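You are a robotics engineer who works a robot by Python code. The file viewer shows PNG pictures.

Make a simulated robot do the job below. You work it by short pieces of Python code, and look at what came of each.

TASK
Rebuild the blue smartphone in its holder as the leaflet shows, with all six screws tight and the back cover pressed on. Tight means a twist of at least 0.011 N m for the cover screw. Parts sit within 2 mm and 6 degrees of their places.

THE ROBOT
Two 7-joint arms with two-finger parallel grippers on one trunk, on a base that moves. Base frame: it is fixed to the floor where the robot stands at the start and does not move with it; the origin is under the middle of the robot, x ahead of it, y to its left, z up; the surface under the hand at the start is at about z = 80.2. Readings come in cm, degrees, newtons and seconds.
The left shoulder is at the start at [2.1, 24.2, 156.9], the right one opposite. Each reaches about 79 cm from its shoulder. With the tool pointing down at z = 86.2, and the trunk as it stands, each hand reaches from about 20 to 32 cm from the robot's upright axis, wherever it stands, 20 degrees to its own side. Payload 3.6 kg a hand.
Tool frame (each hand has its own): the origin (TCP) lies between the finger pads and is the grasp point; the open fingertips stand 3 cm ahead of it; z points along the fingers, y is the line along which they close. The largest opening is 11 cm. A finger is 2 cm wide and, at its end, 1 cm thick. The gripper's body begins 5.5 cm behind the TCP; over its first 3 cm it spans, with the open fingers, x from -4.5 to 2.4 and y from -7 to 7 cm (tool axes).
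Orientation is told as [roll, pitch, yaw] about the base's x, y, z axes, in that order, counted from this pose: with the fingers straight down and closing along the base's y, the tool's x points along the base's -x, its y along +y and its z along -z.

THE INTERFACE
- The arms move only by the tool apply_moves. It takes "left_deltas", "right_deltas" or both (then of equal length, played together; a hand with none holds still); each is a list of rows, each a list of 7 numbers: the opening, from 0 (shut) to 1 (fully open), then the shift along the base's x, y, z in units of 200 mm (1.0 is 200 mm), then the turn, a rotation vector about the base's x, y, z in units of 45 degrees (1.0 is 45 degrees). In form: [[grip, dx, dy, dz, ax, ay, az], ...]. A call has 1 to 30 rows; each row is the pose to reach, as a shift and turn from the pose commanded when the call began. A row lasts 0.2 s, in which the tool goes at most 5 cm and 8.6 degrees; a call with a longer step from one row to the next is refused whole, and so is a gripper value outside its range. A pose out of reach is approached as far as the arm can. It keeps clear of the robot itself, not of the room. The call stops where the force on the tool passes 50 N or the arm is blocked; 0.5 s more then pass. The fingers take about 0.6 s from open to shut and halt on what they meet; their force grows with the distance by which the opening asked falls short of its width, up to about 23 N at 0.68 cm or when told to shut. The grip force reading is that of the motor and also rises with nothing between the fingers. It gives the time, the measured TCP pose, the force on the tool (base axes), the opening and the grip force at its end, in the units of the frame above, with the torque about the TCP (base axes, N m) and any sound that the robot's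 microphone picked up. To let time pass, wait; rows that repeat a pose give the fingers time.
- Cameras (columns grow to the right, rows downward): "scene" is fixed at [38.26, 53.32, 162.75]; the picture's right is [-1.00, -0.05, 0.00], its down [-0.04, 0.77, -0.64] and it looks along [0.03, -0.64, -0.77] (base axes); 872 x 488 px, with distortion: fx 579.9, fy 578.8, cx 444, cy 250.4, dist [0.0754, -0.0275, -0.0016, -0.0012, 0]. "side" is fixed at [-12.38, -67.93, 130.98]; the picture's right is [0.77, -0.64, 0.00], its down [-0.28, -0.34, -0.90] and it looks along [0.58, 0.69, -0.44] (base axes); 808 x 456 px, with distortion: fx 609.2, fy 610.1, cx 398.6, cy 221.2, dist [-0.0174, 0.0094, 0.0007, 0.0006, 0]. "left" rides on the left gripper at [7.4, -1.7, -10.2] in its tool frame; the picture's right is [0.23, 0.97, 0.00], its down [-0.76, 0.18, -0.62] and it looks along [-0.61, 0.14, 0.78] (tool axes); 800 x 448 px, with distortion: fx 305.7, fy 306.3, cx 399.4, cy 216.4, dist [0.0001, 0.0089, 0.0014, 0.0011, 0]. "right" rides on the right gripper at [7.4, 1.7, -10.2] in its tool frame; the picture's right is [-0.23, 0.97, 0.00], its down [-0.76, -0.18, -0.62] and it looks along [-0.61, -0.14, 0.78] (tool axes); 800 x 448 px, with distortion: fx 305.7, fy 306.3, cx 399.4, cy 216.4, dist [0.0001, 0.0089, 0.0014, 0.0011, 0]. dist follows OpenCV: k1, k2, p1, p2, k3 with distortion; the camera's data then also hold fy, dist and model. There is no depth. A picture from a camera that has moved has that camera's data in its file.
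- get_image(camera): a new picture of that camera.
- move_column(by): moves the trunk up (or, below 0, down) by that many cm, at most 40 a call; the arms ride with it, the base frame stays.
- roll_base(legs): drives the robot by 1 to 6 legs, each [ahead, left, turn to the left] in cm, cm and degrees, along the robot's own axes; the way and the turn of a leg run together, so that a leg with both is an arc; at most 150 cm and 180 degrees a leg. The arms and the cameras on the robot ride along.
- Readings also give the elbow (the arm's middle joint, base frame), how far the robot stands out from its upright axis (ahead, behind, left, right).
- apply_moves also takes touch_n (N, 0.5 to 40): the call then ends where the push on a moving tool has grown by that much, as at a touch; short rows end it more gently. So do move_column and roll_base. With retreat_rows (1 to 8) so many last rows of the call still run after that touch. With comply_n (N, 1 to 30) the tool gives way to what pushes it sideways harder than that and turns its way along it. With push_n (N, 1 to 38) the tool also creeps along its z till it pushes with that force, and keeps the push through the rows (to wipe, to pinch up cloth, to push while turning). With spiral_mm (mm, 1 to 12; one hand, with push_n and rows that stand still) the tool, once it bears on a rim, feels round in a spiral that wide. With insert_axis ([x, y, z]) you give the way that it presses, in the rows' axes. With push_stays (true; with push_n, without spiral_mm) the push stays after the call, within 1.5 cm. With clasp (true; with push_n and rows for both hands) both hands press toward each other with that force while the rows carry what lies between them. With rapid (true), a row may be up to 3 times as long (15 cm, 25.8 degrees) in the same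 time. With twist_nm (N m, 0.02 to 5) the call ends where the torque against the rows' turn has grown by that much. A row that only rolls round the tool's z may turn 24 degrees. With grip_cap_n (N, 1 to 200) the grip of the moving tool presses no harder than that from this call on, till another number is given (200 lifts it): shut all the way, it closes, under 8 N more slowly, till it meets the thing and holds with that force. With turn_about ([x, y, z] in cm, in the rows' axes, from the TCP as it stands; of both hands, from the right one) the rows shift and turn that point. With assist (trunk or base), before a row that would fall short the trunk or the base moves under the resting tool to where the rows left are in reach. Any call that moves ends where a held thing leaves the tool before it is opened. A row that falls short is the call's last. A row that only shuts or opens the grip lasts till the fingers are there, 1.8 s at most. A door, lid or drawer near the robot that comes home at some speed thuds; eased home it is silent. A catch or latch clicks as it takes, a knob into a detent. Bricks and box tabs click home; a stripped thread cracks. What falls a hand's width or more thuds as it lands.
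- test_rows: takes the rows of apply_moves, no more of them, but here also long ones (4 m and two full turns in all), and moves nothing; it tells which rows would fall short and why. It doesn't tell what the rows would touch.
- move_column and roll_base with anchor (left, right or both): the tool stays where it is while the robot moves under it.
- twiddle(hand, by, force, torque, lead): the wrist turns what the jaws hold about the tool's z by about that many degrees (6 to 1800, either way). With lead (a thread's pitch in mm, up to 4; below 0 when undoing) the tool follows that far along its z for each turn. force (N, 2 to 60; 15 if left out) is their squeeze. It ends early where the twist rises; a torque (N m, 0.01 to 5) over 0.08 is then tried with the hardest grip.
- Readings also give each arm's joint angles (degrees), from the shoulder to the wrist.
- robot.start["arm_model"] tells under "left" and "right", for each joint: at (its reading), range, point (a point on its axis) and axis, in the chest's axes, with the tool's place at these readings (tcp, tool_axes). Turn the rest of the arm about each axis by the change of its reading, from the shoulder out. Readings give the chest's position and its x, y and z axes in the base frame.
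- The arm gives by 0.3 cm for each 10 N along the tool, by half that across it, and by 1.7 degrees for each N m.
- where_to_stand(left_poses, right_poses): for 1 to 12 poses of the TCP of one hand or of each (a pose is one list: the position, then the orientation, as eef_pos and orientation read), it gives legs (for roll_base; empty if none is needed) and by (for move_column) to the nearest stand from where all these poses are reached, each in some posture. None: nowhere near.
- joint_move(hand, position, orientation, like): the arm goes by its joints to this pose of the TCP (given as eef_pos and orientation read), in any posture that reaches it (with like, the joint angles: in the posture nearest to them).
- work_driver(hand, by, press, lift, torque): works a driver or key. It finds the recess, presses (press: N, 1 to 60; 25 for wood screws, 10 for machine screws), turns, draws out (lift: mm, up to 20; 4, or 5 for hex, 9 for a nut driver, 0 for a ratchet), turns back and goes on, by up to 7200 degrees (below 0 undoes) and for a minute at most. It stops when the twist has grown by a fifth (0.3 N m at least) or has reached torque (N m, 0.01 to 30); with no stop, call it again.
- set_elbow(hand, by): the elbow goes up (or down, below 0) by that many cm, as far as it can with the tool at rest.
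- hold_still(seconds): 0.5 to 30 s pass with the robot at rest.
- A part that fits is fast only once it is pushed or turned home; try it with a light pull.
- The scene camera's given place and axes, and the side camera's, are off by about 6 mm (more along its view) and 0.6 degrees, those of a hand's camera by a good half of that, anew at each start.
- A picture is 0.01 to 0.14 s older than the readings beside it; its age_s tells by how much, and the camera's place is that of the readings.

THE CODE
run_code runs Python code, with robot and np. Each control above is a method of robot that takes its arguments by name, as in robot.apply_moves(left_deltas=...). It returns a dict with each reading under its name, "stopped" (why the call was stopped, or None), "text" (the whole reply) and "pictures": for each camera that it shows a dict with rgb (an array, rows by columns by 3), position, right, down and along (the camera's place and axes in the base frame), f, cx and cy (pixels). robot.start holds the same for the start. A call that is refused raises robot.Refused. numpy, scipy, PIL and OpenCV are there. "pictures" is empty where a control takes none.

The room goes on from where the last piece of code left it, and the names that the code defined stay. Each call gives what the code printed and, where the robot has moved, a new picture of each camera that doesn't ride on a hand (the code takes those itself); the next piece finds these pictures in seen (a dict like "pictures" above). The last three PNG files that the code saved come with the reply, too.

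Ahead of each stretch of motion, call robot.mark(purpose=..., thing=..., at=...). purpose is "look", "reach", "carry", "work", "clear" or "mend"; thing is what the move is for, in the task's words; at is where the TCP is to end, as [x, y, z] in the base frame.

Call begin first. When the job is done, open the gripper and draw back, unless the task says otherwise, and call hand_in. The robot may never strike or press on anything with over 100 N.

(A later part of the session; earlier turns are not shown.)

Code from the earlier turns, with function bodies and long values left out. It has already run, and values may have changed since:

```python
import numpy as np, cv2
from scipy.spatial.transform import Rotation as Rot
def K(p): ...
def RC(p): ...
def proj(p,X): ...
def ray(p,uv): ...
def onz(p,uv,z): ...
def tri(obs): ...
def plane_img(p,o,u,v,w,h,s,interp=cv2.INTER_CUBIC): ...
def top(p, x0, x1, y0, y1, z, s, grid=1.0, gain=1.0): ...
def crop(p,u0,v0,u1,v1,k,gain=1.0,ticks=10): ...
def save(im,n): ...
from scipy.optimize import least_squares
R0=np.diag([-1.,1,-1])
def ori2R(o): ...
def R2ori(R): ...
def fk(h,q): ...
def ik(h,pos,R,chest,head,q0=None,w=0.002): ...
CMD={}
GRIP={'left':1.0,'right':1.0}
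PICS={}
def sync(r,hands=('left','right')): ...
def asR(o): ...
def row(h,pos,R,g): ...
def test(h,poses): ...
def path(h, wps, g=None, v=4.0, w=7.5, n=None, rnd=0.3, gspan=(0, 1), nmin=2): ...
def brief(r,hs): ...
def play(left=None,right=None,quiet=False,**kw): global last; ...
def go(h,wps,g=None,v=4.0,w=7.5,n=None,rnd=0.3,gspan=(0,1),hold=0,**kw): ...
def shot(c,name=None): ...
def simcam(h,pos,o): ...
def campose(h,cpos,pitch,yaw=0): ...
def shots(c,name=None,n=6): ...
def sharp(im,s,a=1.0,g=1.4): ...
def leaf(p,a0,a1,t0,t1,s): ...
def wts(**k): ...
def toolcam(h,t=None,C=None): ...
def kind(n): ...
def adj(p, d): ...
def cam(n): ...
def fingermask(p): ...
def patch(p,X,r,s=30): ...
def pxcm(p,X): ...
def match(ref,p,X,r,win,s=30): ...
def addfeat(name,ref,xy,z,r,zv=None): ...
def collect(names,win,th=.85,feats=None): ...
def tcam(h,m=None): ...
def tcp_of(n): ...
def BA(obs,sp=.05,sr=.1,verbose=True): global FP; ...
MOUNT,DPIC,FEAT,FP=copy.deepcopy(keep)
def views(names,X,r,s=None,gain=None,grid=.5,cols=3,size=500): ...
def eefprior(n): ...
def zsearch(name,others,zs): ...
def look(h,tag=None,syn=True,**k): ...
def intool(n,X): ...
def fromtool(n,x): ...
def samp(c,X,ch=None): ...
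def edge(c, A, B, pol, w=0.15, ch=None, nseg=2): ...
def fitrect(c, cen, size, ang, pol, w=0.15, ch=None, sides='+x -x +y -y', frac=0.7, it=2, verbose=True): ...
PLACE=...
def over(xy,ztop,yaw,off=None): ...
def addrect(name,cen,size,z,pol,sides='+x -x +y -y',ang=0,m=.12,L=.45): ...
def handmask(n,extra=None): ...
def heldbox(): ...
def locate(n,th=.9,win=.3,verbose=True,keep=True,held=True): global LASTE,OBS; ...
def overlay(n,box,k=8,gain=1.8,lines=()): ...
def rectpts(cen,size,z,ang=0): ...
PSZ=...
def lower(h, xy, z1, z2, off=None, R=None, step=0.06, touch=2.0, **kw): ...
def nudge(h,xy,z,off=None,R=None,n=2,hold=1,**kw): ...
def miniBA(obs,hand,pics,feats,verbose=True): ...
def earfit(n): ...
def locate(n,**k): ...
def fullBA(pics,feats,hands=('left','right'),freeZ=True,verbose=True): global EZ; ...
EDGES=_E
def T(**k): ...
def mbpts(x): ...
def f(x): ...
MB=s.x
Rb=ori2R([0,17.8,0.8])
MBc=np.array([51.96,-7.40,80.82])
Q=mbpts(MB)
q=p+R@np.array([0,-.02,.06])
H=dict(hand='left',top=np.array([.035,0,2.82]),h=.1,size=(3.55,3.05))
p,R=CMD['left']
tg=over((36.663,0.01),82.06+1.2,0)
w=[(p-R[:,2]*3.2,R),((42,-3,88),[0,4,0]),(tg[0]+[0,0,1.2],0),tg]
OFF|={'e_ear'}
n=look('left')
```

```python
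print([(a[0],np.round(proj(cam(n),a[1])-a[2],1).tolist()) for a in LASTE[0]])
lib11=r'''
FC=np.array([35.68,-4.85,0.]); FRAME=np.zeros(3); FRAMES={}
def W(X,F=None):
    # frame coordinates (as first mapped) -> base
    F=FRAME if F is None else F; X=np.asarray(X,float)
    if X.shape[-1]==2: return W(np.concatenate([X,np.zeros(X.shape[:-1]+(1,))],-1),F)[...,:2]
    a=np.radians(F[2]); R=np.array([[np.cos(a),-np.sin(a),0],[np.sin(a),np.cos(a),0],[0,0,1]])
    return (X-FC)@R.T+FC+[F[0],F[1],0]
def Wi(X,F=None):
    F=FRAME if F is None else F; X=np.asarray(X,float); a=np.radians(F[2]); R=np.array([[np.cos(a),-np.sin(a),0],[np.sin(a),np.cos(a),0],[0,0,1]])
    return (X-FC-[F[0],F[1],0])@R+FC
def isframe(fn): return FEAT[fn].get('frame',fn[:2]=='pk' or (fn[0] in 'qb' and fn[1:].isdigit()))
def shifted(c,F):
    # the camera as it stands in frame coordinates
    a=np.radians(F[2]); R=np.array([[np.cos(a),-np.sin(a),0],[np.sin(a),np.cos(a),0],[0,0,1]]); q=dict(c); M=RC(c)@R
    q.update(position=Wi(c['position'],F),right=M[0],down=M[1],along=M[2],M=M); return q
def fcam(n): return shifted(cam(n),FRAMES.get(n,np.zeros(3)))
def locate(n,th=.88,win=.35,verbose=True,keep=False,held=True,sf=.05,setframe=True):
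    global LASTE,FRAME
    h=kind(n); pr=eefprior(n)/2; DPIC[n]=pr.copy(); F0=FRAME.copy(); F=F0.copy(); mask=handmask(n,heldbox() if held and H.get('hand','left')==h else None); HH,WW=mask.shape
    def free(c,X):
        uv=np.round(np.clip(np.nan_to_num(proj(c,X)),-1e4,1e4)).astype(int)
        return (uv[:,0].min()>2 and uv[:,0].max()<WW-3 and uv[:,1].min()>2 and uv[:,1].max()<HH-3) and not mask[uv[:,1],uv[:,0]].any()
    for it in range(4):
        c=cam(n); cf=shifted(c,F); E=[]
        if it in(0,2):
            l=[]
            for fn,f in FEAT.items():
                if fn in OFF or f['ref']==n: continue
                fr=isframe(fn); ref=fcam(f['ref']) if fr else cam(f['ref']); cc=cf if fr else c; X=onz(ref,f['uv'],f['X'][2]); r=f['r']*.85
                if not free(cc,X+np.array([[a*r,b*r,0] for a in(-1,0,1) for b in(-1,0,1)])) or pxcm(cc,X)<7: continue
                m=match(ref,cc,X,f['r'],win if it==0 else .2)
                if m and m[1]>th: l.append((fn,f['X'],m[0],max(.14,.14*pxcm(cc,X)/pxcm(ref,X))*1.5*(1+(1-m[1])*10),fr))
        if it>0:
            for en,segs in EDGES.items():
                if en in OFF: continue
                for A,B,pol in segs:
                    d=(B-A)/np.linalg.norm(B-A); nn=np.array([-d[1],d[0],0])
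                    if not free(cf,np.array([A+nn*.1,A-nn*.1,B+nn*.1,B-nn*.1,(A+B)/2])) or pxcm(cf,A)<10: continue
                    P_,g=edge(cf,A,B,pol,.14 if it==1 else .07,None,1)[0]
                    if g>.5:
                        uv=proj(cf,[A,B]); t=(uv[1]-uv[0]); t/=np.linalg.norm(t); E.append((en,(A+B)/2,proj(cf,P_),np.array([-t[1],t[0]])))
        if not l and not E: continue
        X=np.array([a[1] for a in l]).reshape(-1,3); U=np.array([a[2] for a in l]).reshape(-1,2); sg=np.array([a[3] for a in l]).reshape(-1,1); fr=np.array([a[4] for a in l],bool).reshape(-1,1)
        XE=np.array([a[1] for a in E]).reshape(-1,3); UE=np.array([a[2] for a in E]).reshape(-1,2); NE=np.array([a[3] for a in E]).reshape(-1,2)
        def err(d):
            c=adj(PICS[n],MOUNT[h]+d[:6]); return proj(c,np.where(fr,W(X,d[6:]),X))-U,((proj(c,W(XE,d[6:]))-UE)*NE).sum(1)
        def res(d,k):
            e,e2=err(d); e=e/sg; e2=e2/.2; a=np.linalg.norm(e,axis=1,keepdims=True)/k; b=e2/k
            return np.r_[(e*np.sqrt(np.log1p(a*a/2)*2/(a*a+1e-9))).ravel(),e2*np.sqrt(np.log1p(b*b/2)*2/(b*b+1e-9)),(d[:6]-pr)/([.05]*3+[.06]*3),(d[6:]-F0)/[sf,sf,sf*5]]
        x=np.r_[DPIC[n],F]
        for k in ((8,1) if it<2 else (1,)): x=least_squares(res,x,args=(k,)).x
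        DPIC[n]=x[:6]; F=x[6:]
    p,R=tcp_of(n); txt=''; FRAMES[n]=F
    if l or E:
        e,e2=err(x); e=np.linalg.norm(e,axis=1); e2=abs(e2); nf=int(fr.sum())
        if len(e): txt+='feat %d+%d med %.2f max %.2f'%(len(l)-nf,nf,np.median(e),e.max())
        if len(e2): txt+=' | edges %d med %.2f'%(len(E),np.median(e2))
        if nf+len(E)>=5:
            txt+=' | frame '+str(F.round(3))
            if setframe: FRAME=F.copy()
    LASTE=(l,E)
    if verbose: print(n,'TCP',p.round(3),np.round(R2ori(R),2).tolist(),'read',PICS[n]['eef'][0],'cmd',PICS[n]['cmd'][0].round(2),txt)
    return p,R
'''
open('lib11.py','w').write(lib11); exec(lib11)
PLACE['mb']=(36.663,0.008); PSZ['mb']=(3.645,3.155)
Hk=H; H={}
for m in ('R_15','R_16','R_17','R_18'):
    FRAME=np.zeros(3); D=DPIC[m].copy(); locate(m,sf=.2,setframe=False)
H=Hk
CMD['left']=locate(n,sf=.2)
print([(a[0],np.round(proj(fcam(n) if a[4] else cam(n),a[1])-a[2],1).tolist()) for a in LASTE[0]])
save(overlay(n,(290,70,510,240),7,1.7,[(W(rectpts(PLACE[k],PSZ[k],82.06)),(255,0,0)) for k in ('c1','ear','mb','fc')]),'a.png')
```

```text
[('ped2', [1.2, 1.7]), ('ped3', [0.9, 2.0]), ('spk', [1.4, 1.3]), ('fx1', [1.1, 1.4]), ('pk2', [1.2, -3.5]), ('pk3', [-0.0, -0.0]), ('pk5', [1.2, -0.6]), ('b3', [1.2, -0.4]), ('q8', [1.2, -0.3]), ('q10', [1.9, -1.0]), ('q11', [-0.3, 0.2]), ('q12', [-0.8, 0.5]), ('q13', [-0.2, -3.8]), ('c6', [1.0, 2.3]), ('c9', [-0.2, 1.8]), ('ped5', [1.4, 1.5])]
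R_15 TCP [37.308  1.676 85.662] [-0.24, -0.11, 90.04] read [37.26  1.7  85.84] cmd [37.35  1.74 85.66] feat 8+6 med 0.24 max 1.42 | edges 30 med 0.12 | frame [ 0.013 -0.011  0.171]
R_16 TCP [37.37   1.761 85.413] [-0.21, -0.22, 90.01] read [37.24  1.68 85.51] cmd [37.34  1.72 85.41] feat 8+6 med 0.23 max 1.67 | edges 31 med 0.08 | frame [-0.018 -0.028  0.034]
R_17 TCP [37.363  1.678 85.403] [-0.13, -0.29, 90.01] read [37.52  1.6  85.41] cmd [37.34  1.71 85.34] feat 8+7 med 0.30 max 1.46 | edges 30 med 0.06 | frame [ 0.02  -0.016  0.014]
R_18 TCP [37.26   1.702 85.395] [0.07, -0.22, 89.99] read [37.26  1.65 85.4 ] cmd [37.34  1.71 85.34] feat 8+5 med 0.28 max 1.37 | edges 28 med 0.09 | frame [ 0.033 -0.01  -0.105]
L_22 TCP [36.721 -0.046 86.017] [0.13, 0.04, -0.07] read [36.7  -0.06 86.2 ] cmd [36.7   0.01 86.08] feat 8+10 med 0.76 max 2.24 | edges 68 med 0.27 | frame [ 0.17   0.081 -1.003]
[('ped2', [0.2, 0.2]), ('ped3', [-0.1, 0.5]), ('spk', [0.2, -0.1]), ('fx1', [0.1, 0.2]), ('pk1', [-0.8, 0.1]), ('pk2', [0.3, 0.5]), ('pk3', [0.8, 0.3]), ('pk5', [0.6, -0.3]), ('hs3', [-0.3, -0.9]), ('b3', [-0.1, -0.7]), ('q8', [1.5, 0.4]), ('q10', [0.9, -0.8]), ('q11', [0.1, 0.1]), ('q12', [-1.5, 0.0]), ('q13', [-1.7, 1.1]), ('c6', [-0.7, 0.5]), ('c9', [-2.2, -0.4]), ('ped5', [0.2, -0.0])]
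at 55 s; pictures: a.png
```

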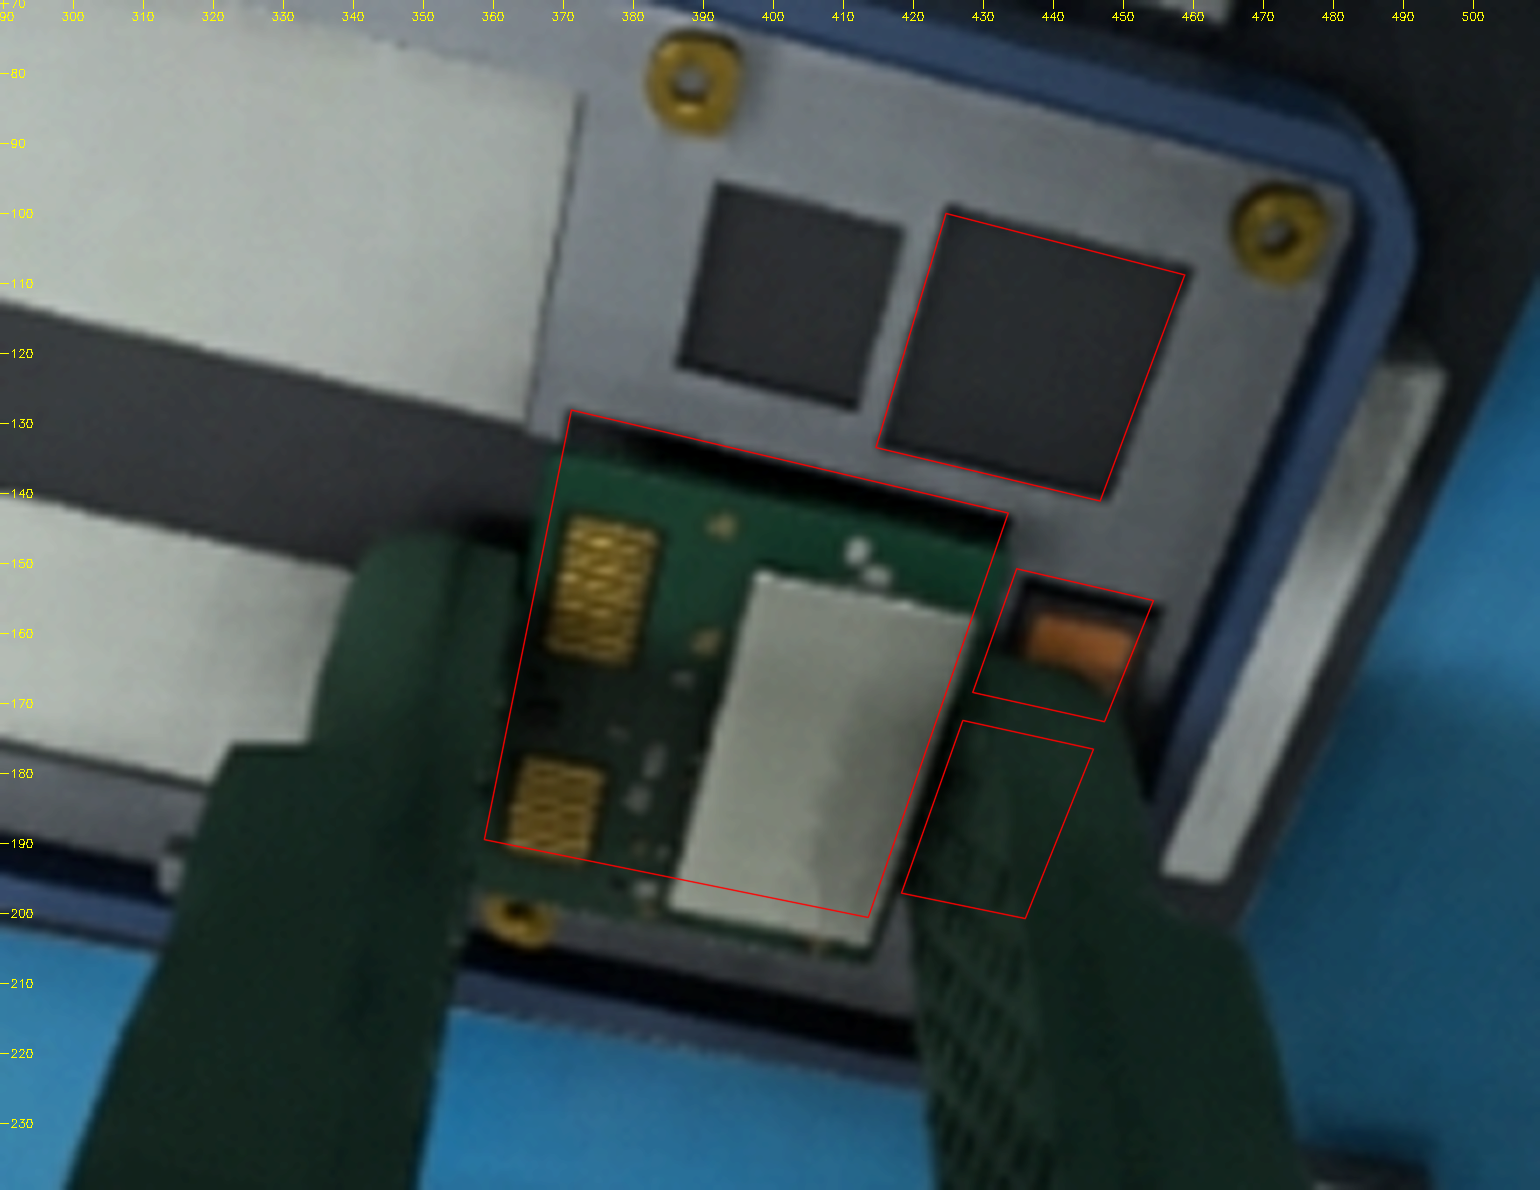

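```python
lib11=lib11.replace("FC=np.array([35.68,-4.85,0.]); FRAME=np.zeros(3)","FC=np.array([35.68,-4.85,82.06]); FRAME=np.zeros(6)")
lib11=lib11.replace("""    a=np.radians(F[2]); R=np.array([[np.cos(a),-np.sin(a),0],[np.sin(a),np.cos(a),0],[0,0,1]])
    return (X-FC)@R.T+FC+[F[0],F[1],0]""","""    return (X-FC)@FR(F).T+FC+F[:3]""")
lib11=lib11.replace("np.zeros(X.shape[:-1]+(1,))","np.full(X.shape[:-1]+(1,),82.06)")
lib11=lib11.replace("""X=np.asarray(X,float); a=np.radians(F[2]); R=np.array([[np.cos(a),-np.sin(a),0],[np.sin(a),np.cos(a),0],[0,0,1]])
    return (X-FC-[F[0],F[1],0])@R+FC""","""X=np.asarray(X,float)
    return (X-FC-F[:3])@FR(F)+FC
def FR(F=None): return Rot.from_rotvec(np.radians((FRAME if F is None else F)[3:])).as_matrix()""")
lib11=lib11.replace("a=np.radians(F[2]); R=np.array([[np.cos(a),-np.sin(a),0],[np.sin(a),np.cos(a),0],[0,0,1]]); q=dict(c)","R=FR(F); q=dict(c)")
lib11=lib11.replace("FRAMES.get(n,np.zeros(3))","FRAMES.get(n,np.zeros(6))").replace("sf=.05,setframe=True","sf=.04,sz=.01,setframe=True").replace("[sf,sf,sf*5]","[sf,sf,sz,sz*8,sz*15,sf*5]")
open('lib11.py','w').write(lib11); exec(lib11)
CMD['left']=locate(n,sf=.2,sz=.3,win=.45)
CMD['left']=locate(n,sf=.2,sz=.3)
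print([(a[0],np.round(proj(fcam(n) if a[4] else cam(n),a[1])-a[2],1).tolist()) for a in LASTE[0]])
print(W([[32,3.3,82.06],[39.4,3.3,82.06],[39.4,-13,82.06],[32,-13,82.06]]).round(2))
save(overlay(n,(60,0,580,270),3,1.9,[(W(rectpts(PLACE[k],PSZ[k],82.06)),(255,0,0)) for k in PSZ]),'a.png')
PICS['D4']=shots('side','D4',4); PICS['S4']=shots('scene','S4',4)
save(np.hstack([crop(PICS['0scene'],425,235,515,350,7),crop(PICS['S4'],425,235,515,350,7)]),'b.png')
```

```text
L_22 TCP [36.689 -0.093 86.102] [0.05, -0.03, -0.07] read [36.7  -0.06 86.2 ] cmd [36.7   0.01 86.08] feat 8+10 med 0.39 max 1.60 | edges 67 med 0.05 | frame [ 0.056 -0.002  0.308  2.113 -1.128 -0.169]
L_22 TCP [36.689 -0.095 86.105] [0.05, -0.03, -0.07] read [36.7  -0.06 86.2 ] cmd [36.7   0.01 86.08] feat 8+10 med 0.39 max 1.57 | edges 67 med 0.05 | frame [ 0.056 -0.003  0.312  2.117 -1.131 -0.167]
[('ped2', [-0.0, 0.1]), ('ped3', [-0.5, 0.4]), ('spk', [0.3, -0.3]), ('fx1', [0.2, -0.2]), ('pk1', [-0.0, -0.2]), ('pk2', [0.1, -0.2]), ('pk3', [0.4, -0.1]), ('pk5', [-0.4, -0.3]), ('hs3', [0.1, -0.3]), ('b3', [-0.3, -0.3]), ('q8', [0.3, 0.0]), ('q10', [0.2, -0.2]), ('q11', [0.4, -0.0]), ('q12', [-0.9, 0.1]), ('q13', [-0.1, 0.0]), ('c6', [-0.3, 0.7]), ('c9', [-1.6, 0.2]), ('ped5', [0.3, -0.1])]
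[[ 32.08   3.3   82.6 ]
 [ 39.48   3.28  82.75]
 [ 39.43 -13.01  82.14]
 [ 32.04 -12.99  82.  ]]
at 55 s; pictures: a.png, b.png
```

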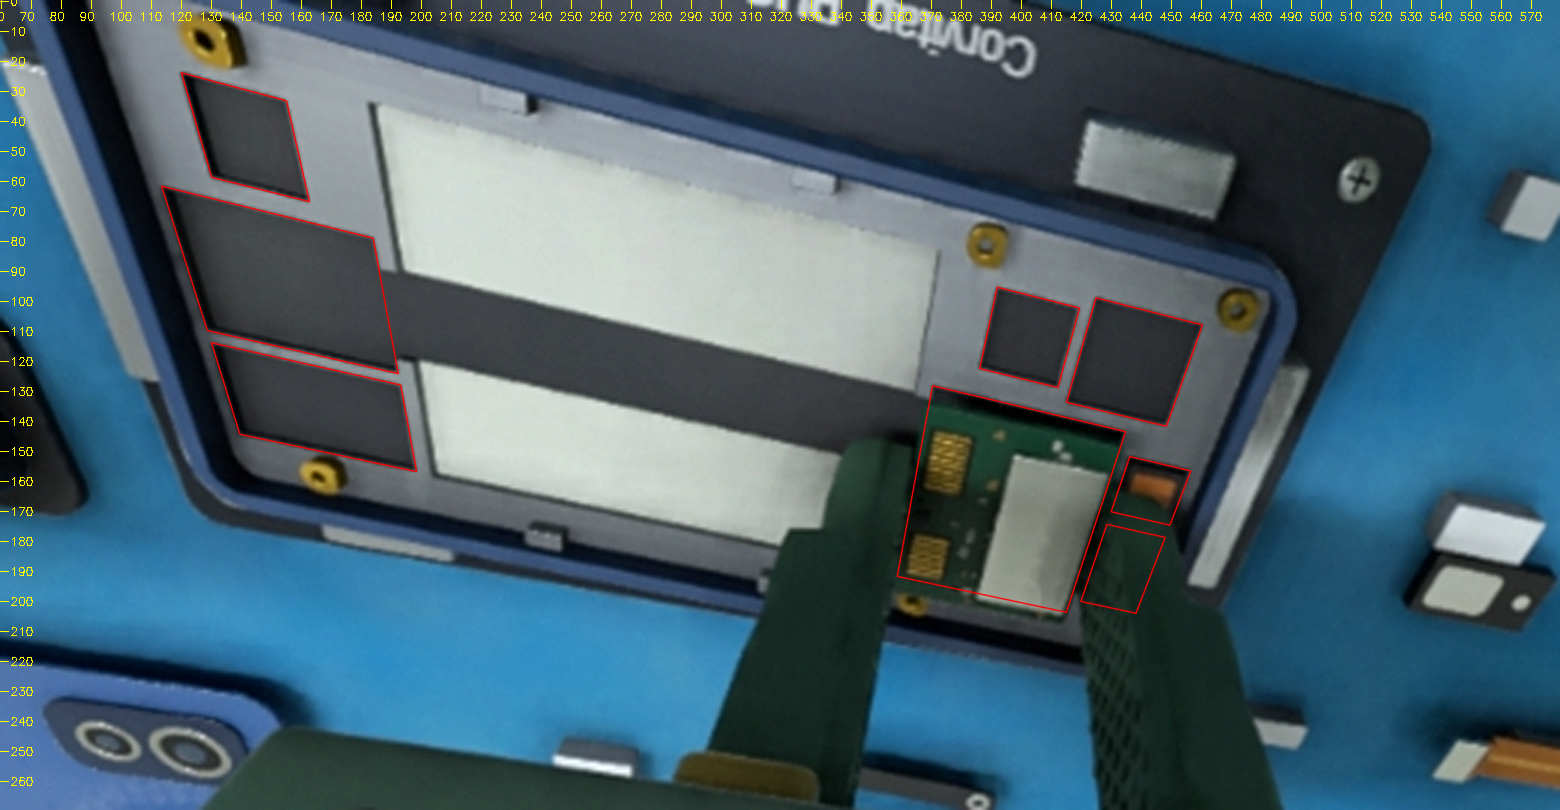

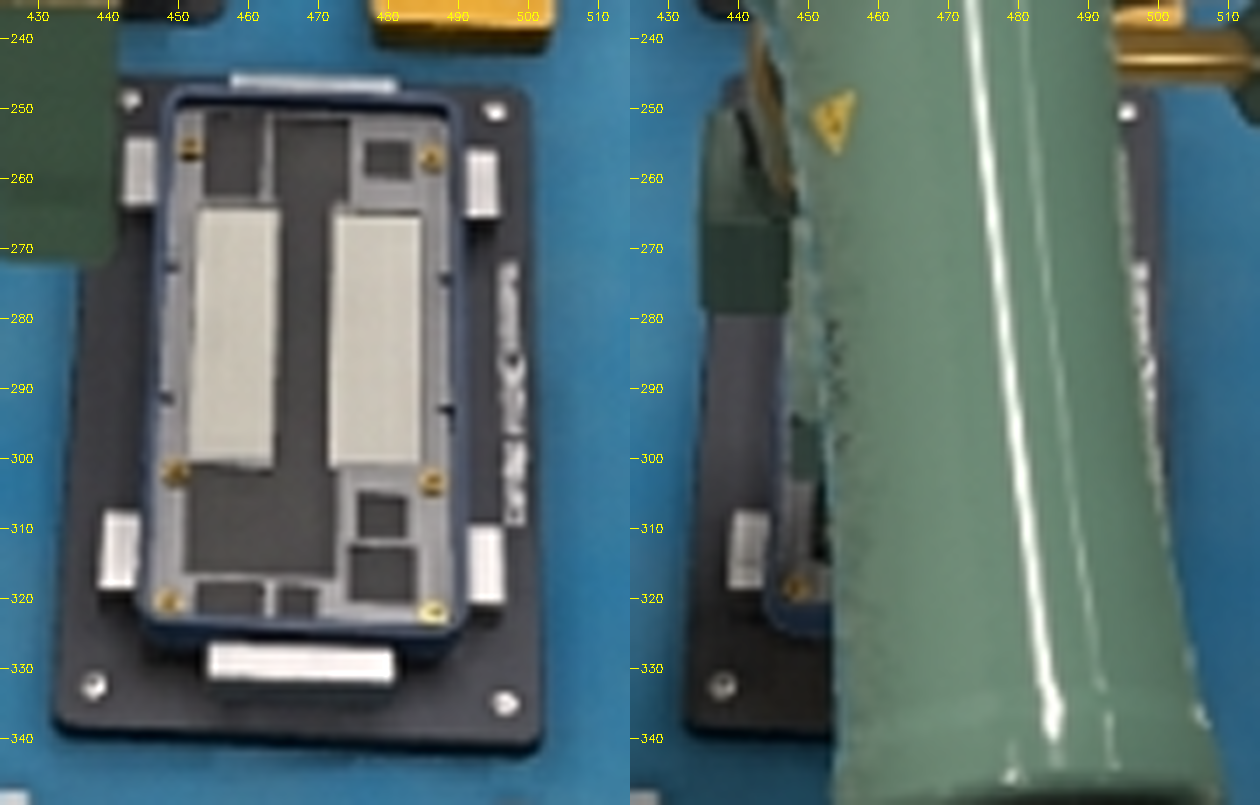

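```python
lib12=r'''
def bodycam(c,pos,R):
    # the camera as it stands in a body's coordinates (origin pos, axes R)
    q=dict(c); M=RC(c)@R; q.update(position=(c['position']-pos)@R,right=M[0],down=M[1],along=M[2],M=M); return q
def fitbody(c,pos,R,segs,w=.12,pri=(.1,.1,.1,2,2,2),ch=None,verbose=True,gmin=.25):
    pos=np.array(pos,float); p0,Ra=pos.copy(),R.copy(); x=np.zeros(6)
    for it in range(3):
        cb=bodycam(c,pos,R); E=[]
        for s_ in segs:
            A,B,pol=s_[:3]; P_,g=edge(cb,A,B,pol,w if it==0 else min(w,.07),s_[3] if len(s_)>3 else ch,1)[0]
            if g>gmin:
                uv=proj(cb,[A,B]); t=uv[1]-uv[0]; t/=np.linalg.norm(t); E.append(((A+B)/2,proj(cb,P_),np.array([-t[1],t[0]])))
        X,U,N=[np.array([e[i] for e in E]) for i in range(3)]
        def err(x): return ((proj(c,X@(Ra@Rot.from_rotvec(np.radians(x[3:])).as_matrix()).T+p0+Ra@x[:3])-U)*N).sum(1)
        def res(x):
            b=err(x)/.15; return np.r_[b*np.sqrt(np.log1p(b*b/4)*4/(b*b+1e-9)),x/np.array(pri)]
        x=least_squares(res,x).x; pos=p0+Ra@x[:3]; R=Ra@Rot.from_rotvec(np.radians(x[3:])).as_matrix()
    if verbose: print('body shift',x.round(3),'edges',len(E),'med %.2f max %.2f'%(np.median(abs(err(x))),abs(err(x)).max()))
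    return pos,R
def rsegs(cen,size,z,pol,sides='+x -x +y -y',m=.12,L=.45,ch=None):
    addrect('_t',cen,size,z,pol,sides,0,m,L); return [s+((ch,) if ch is not None else ()) for s in EDGES.pop('_t')]
'''
open('lib12.py','w').write(lib12); exec(lib12)
Rm=Rot.from_euler('xyz',[0,17.8,.7],degrees=True).as_matrix()
for m in ('L_19','L_20'):
    cb=bodycam(cam(m),MBc,Rm); print(m)
    fitrect(cb,(0,0,0),(3.55,3.05),0,1,.12,ch=[0,0,1])
    fitrect(cb,(.03,.63,.22),(2.75,1.5),0,-1,.12,ch=[1,0,0])
    fitrect(cb,(-.85,-1.03,.1),(1.05,.58),0,-1,.12,ch=[1,0,0])
    fitrect(cb,(.95,-1.03,.1),(.8,.58),0,-1,.12,ch=[1,0,0])
```

```text
L_19
rect [-0.001  0.031  0.   ] [3.575 3.092] -0.03 res 0.003
rect [0.052 0.665 0.22 ] [2.794 1.512] -0.24 res 0.005
rect [-0.876 -1.055  0.1  ] [0.994 0.543] -1.12 res 0.002
rect [ 0.892 -1.052  0.1  ] [0.76  0.548] 0.91 res 0.005
L_20
rect [-0.003  0.071  0.   ] [3.569 2.995] -0.15 res 0.005
rect [0.061 0.66  0.22 ] [2.783 1.512] -0.46 res 0.004
rect [-0.871 -1.054  0.1  ] [0.985 0.561] 0.26 res 0.006
rect [ 0.893 -1.055  0.1  ] [0.796 0.57 ] -0.7 res 0.006
at 55 s; pictures: none, as the robot has not moved
```

```python
MBS=rsegs((.046,.632),(2.79,1.512),.22,-1,ch=[1,0,0])+rsegs((-.883,-1.084),(.99,.55),.1,-1,ch=[1,0,0],m=.08)+rsegs((.882,-1.083),(.78,.56),.1,-1,ch=[1,0,0],m=.08)
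def inhand(n,segs,pri=(.1,.05,.08,1,1.5,1),**k):
    h=kind(n); t=tcam(h); t['rgb']=PICS[n]['rgb']; Rh=H.get('R',R0)
    pos,R=fitbody(t,H['top'],Rh,segs,pri=pri,**k); print('in tool',pos.round(3),Rot.from_matrix(R0@R).as_euler('xyz',degrees=True).round(2)); return pos,R
H['top']=np.array([.06,.0,2.80])
for m in ('L_20','L_21',n): pos,R=inhand(m,MBS)
print(intool('L_20',MBc+Rm@[.01,.03,0]))
```

```text
body shift [ 0.027 -0.    -0.065 -0.29   0.352 -0.182] edges 28 med 0.07 max 0.24
in tool [ 0.033 -0.     2.865] [-0.29  0.35 -0.18]
body shift [-0.039  0.038  0.004  0.345 -0.359 -0.321] edges 28 med 0.04 max 0.18
in tool [0.099 0.038 2.796] [ 0.35 -0.36 -0.32]
body shift [-0.034  0.039  0.     0.003  0.011 -0.426] edges 28 med 0.07 max 0.28
in tool [0.094 0.039 2.8  ] [ 0.    0.01 -0.43]
[0.02522294 0.00416575 2.88263347]
at 55 s; pictures: none, as the robot has not moved
```

```python
H['top']=np.array([.094,.007,2.80])
def ftarget(xy,ztop,yaw,zl=82.0):
    # pose that holds the part's top centre at height ztop (frame coordinates), plumb over xy
    R=FR()@asR(yaw); P_=W([xy[0],xy[1],zl])+[0,0,ztop-zl]; return P_-R@H['top'],R
def report(n,xy,zl=82.0):
    X=fromtool(n,H['top']); Xf=Wi(X); tg=W([xy[0],xy[1],zl]); print('part top (frame)',Xf.round(3),'off',(X-tg)[:2].round(3),'ori (frame)',R2ori(FR().T@tcp_of(n)[1]).round(2))
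tg=ftarget(PLACE['mb'],82.6,0.3); print(tg[0],R2ori(tg[1]))
go('left',[tg],n=3,hold=2)
n=look('left',sz=.1); report(n,PLACE['mb'])
save(overlay(n,(330,100,480,230),9,1.9,[(W(rectpts(PLACE[k],PSZ[k],82.06)),(255,0,0)) for k in ('c1','mb')]),'a.png')
```

```text
[36.77089748 -0.10988208 85.90999228] [ 2.11323217 -1.13824953  0.11225798]
  left t 55.8 pos [36.67, -0.13, 85.95] ori [2.1, -1.5, 0.3] F [0.0, -1.1, -0.2] gap 3.06 gF 6.4 q [26, 27, -63, 124, 84, -140, 138]
  >> left_mean force: [0.09, -0.24, 0.07]
  >> right_mean force: [0.24, -0.28, -0.14]
  >> left joints allow a turn about the tool's z of: [310.0, -60.0]
L_23 TCP [36.704 -0.099 85.91 ] [2.04, -1.49, 0.31] read [36.67 -0.13 85.95] cmd [36.77 -0.11 85.91] feat 9+10 med 0.31 max 2.27 | edges 62 med 0.05 | frame [ 0.039  0.013  0.296  2.044 -1.255 -0.228]
part top (frame) [36.638  0.022 82.62 ] off [-0.039 -0.008] ori (frame) [ 0.   -0.22  0.57]
at 56 s; pictures: scene, side, a.png
```

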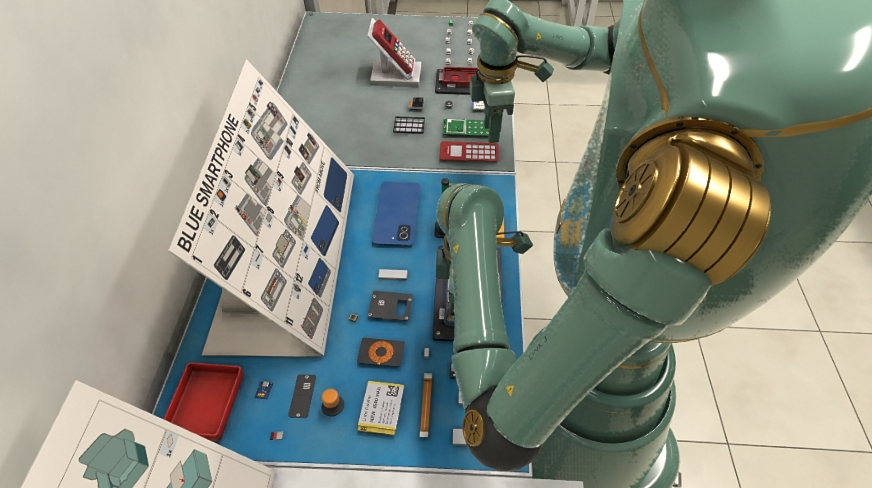

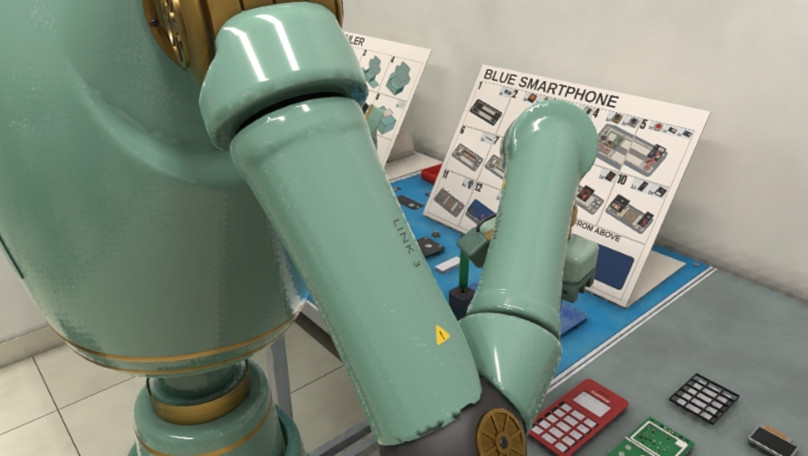

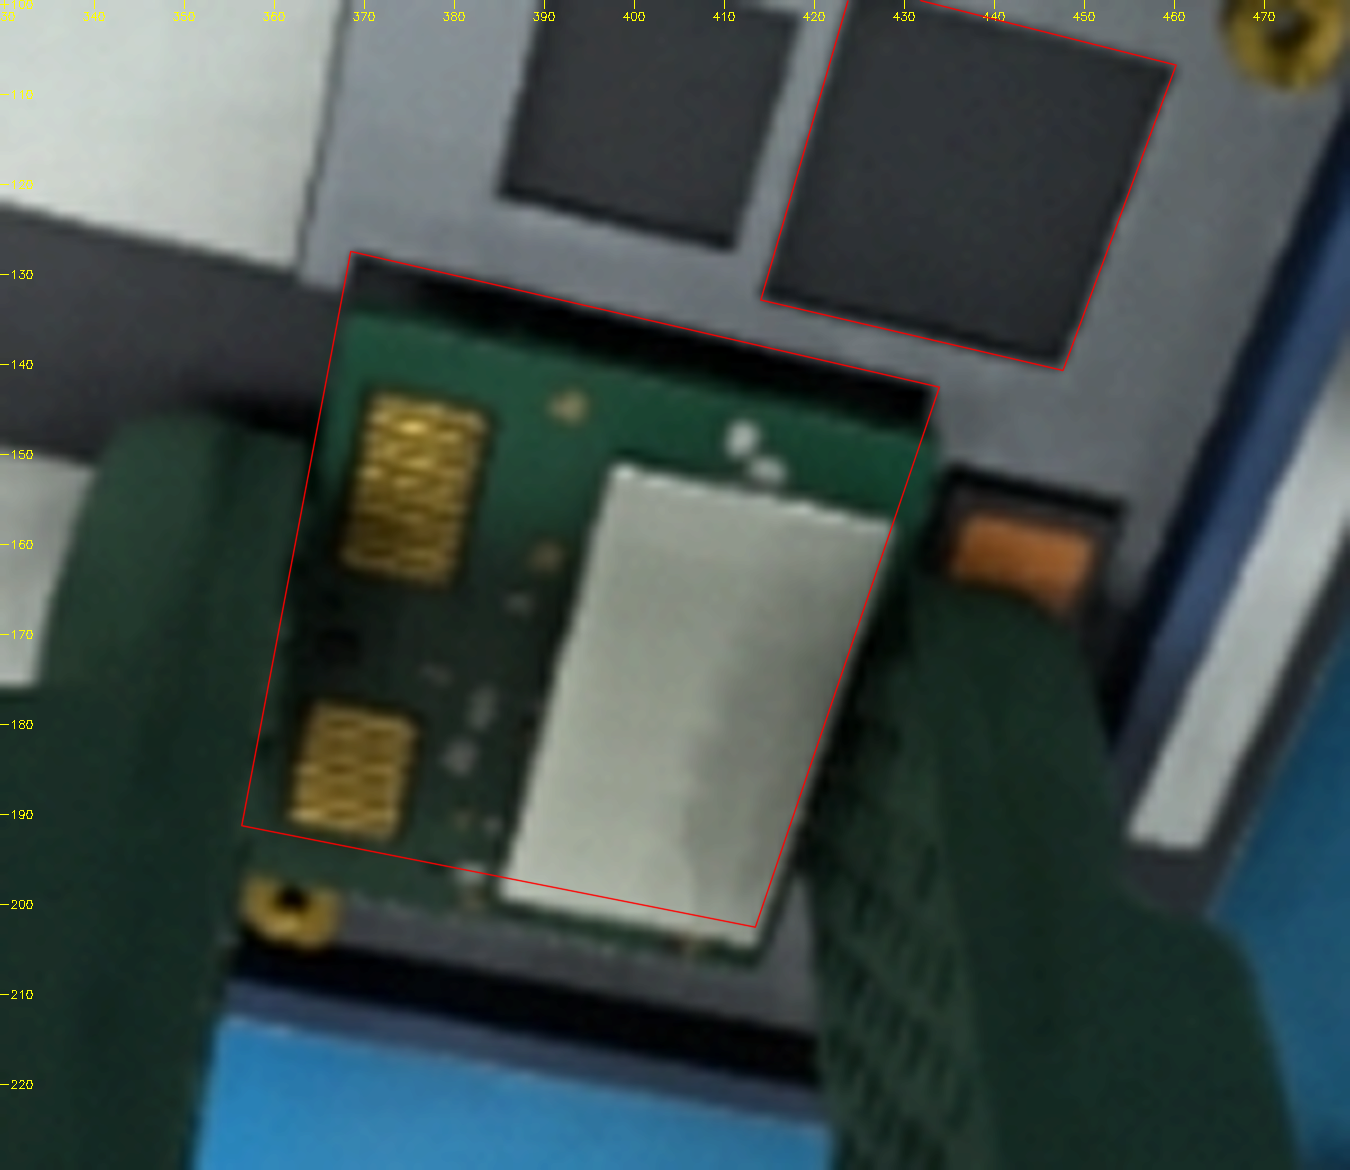

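```python
def fnudge(h,xy,ztop,gain=.85,n=2,hold=1,zl=82.0,yaw=None):
    p,R=CMD[h]
    if yaw is not None: R=FR()@asR(yaw)
    q=W([xy[0],xy[1],zl])+[0,0,ztop-zl]-R@H['top']; d=q-p; d[:2]*=gain; print('delta',d.round(3))
    return go(h,[(p+d,R)],n=n,hold=hold)
def offs(n,xy,zl=82.0): return (fromtool(n,H['top'])-W([xy[0],xy[1],zl]))[:2]
fnudge('left',PLACE['mb'],82.57)
n=look('left',sz=.05); report(n,PLACE['mb'])
if np.abs(offs(n,PLACE['mb'])).max()<.026:
    p,R=CMD['left']; robot.mark(purpose='clear',thing='main board',at=list(p))
    play(left=[(p,R,.305),(p,R,.305)]); Hk=H; H={}
    n=look('left',sz=.05)
    save(overlay(n,(330,100,480,230),9,1.9,[(W(rectpts(PLACE[k],PSZ[k],82.06)),(255,0,0)) for k in ('c1','mb')]),'a.png')
    pos,R=fitbody(fcam(n),[36.663,-.022,81.98],np.eye(3),MBS,w=.2,pri=(.2,.2,.2,4,4,2)); print(pos)
```

```text
delta [ 0.033  0.007 -0.049]
  left t 56.6 pos [36.72, -0.13, 85.9] ori [2.1, -1.4, 0.4] F [0.3, -0.3, 0.4] gap 3.06 gF 6.3 q [26, 27, -63, 123, 84, -140, 137]
  >> left joints allow a turn about the tool's z of: [310.0, -60.0]
L_24 TCP [36.761 -0.101 85.866] [2.06, -1.45, 0.31] read [36.72 -0.13 85.9 ] cmd [36.74 -0.09 85.86] feat 9+10 med 0.27 max 1.92 | edges 65 med 0.05 | frame [ 0.05   0.013  0.297  2.048 -1.2   -0.194]
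part top (frame) [36.684  0.018 82.575] off [ 0.009 -0.011] ori (frame) [ 0.02 -0.23  0.54]
  left t 57.2 pos [36.81, -0.12, 85.78] ori [2.1, -1.4, 0.5] F [-0.4, -0.4, 0.1] gap 3.35 gF 0.0 q [26, 27, -63, 123, 84, -139, 137]
  >> left_mean force: [-0.4, 0.06, 0.03]
  >> right_mean force: [-0.04, -0.09, -0.33]
  >> left joints allow a turn about the tool's z of: [310.0, -60.0]
L_25 TCP [36.806 -0.103 85.795] [2.1, -1.44, 0.35] read [36.81 -0.12 85.78] cmd [36.76 -0.1  85.87] feat 9+12 med 0.26 max 2.19 | edges 74 med 0.06 | frame [ 0.061  0.023  0.273  2.06  -1.23  -0.165]
body shift [ 0.007  0.055 -0.056 -0.456 -1.375 -0.758] edges 28 med 0.06 max 0.26
[36.67045839  0.03289596 81.92400296]
at 57 s; pictures: scene, side, a.png
```

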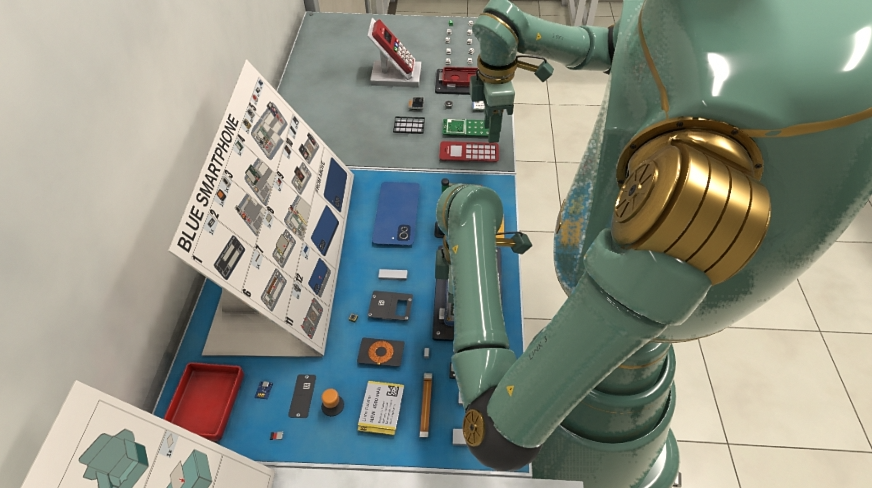

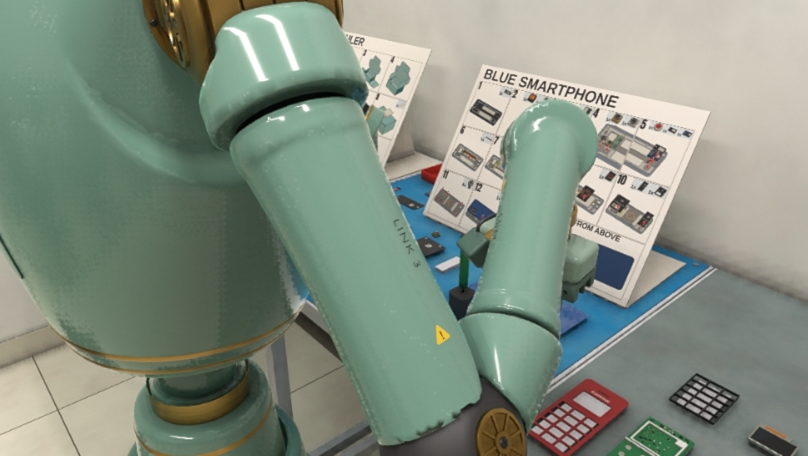

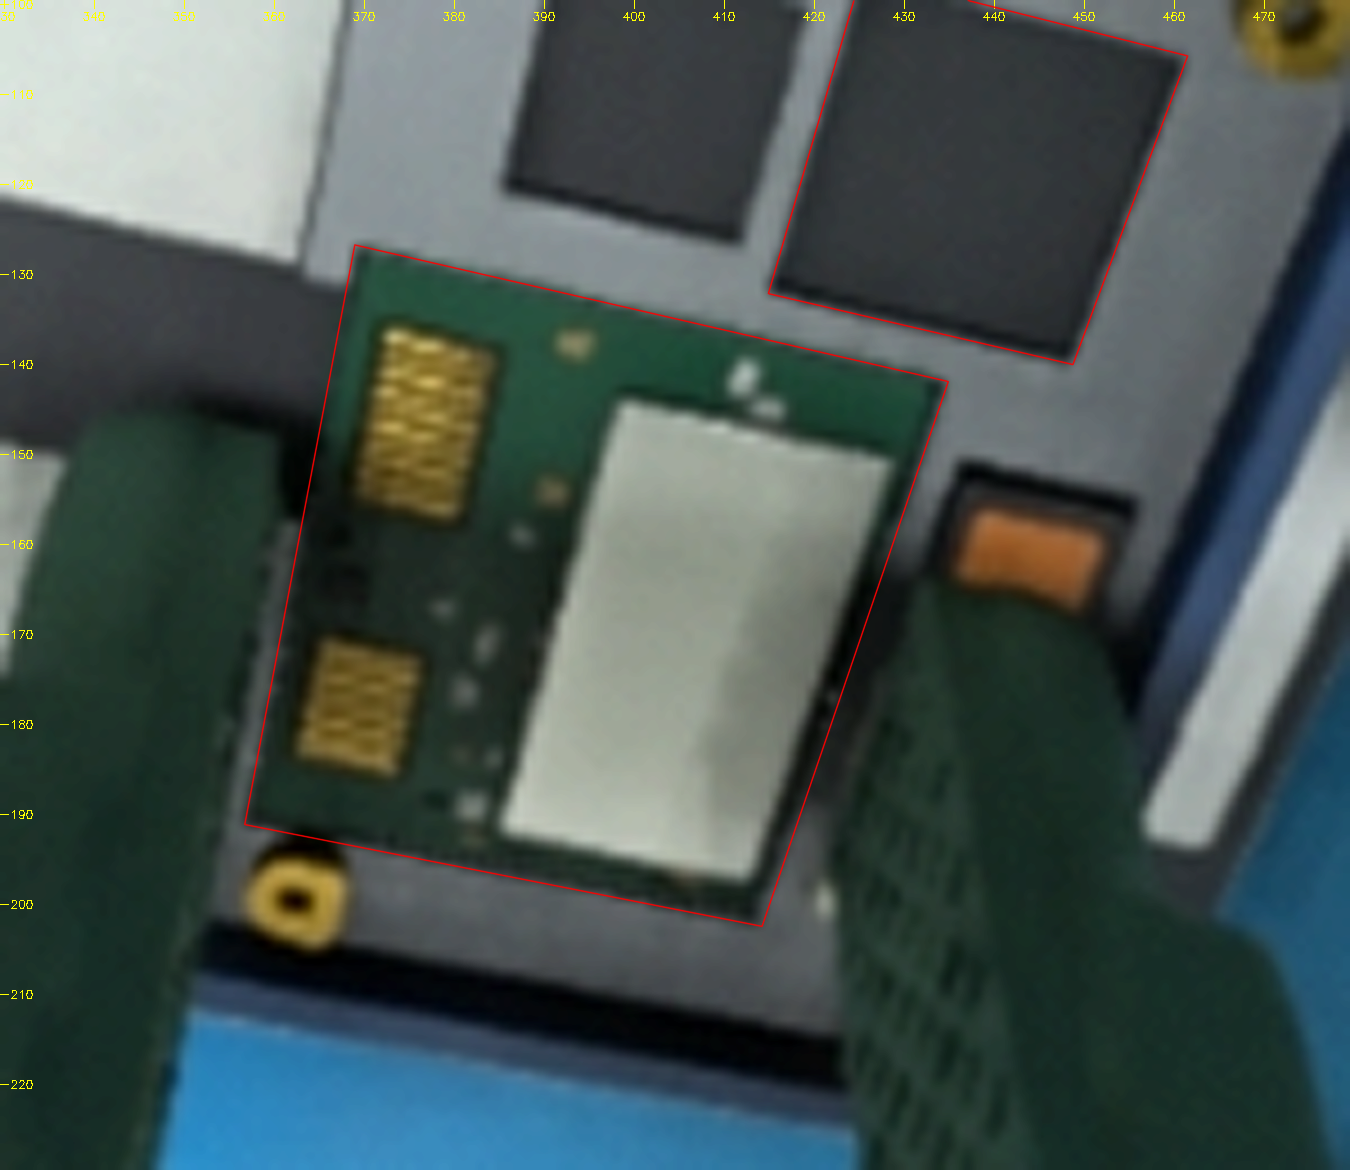

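```python
OFF|={'pk6','q2','q4','q5','q7'}
p,R=CMD['left']
Rg=FR()@asR(-90); G=W([35.68,-2.0,81.75]); q=G-Rg@[0,0,3]
w=[(p+[0,0,1.8],R),(q+[0,0,2.3],Rg)]
print(q,test('left',w+[(q,Rg)]))
robot.mark(purpose='mend',thing='blue smartphone frame',at=list(q))
go('left',w,g=.8,gspan=(.2,1),hold=1)
n=look('left',sz=.1)
save(crop(PICS[n],230,0,580,270,4,gain=1.8,ticks=20),'a.png')
b=fitrect(fcam(n),(37.363,2.305,82.25),(.6,1.1),90,1,.14,frac=.3)
print(tri([(fcam(n),proj(fcam(n),b[0])),(fcam('R_18'),proj(cam('R_18'),[37.352+.04,2.389+.004,82.2-.028]))]))
b2=fitrect(fcam('R_18'),(37.363,2.38,82.2),(.6,1.1),90,1,.14,frac=.3); print(tri([(fcam(n),proj(fcam(n),b[0])),(fcam('R_18'),proj(fcam('R_18'),b2[0]))]))
pos,R=fitbody(fcam(n),[36.663,0,81.96],np.eye(3),MBS,w=.2,pri=(.2,.2,.2,4,4,2)); print(pos)
```

```text
[35.69055398 -2.07551101 85.12325752] every row is in reach
  left t 60.8 pos [35.59, -1.98, 87.6] ori [1.3, 1.9, -90.3] F [0.2, 0.1, 0.2] gap 8.8 gF 0.1 q [33, 25, -69, 124, 90, -142, 56]
  >> left joints allow a turn about the tool's z of: [230.0, -110.0]
L_26 TCP [35.637 -1.963 87.543] [1.32, 1.93, -90.3] read [35.59 -1.98 87.6 ] cmd [35.69 -2.08 87.42] feat 11+7 med 0.18 max 1.86 | edges 47 med 0.07 | frame [ 0.033  0.027  0.269  1.835 -0.999 -0.296]
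rect [37.405  2.284 82.25 ] [0.59  1.071] 89.33 res 0.002
(array([37.3801914 ,  2.30243947, 82.32799342]), [array([-0.15, -0.03]), array([-0.13,  0.06])])
rect [37.387  2.375 82.2  ] [0.595 1.088] 92.15 res 0.007
(array([37.37948368,  2.3020712 , 82.32673075]), [array([-0.17, -0.03]), array([-0.15,  0.06])])
body shift [-0.022  0.004 -0.028  2.538 -2.837  0.667] edges 28 med 0.11 max 0.52
[36.64077179  0.00432986 81.93153149]
at 61 s; pictures: scene, side, a.png
```

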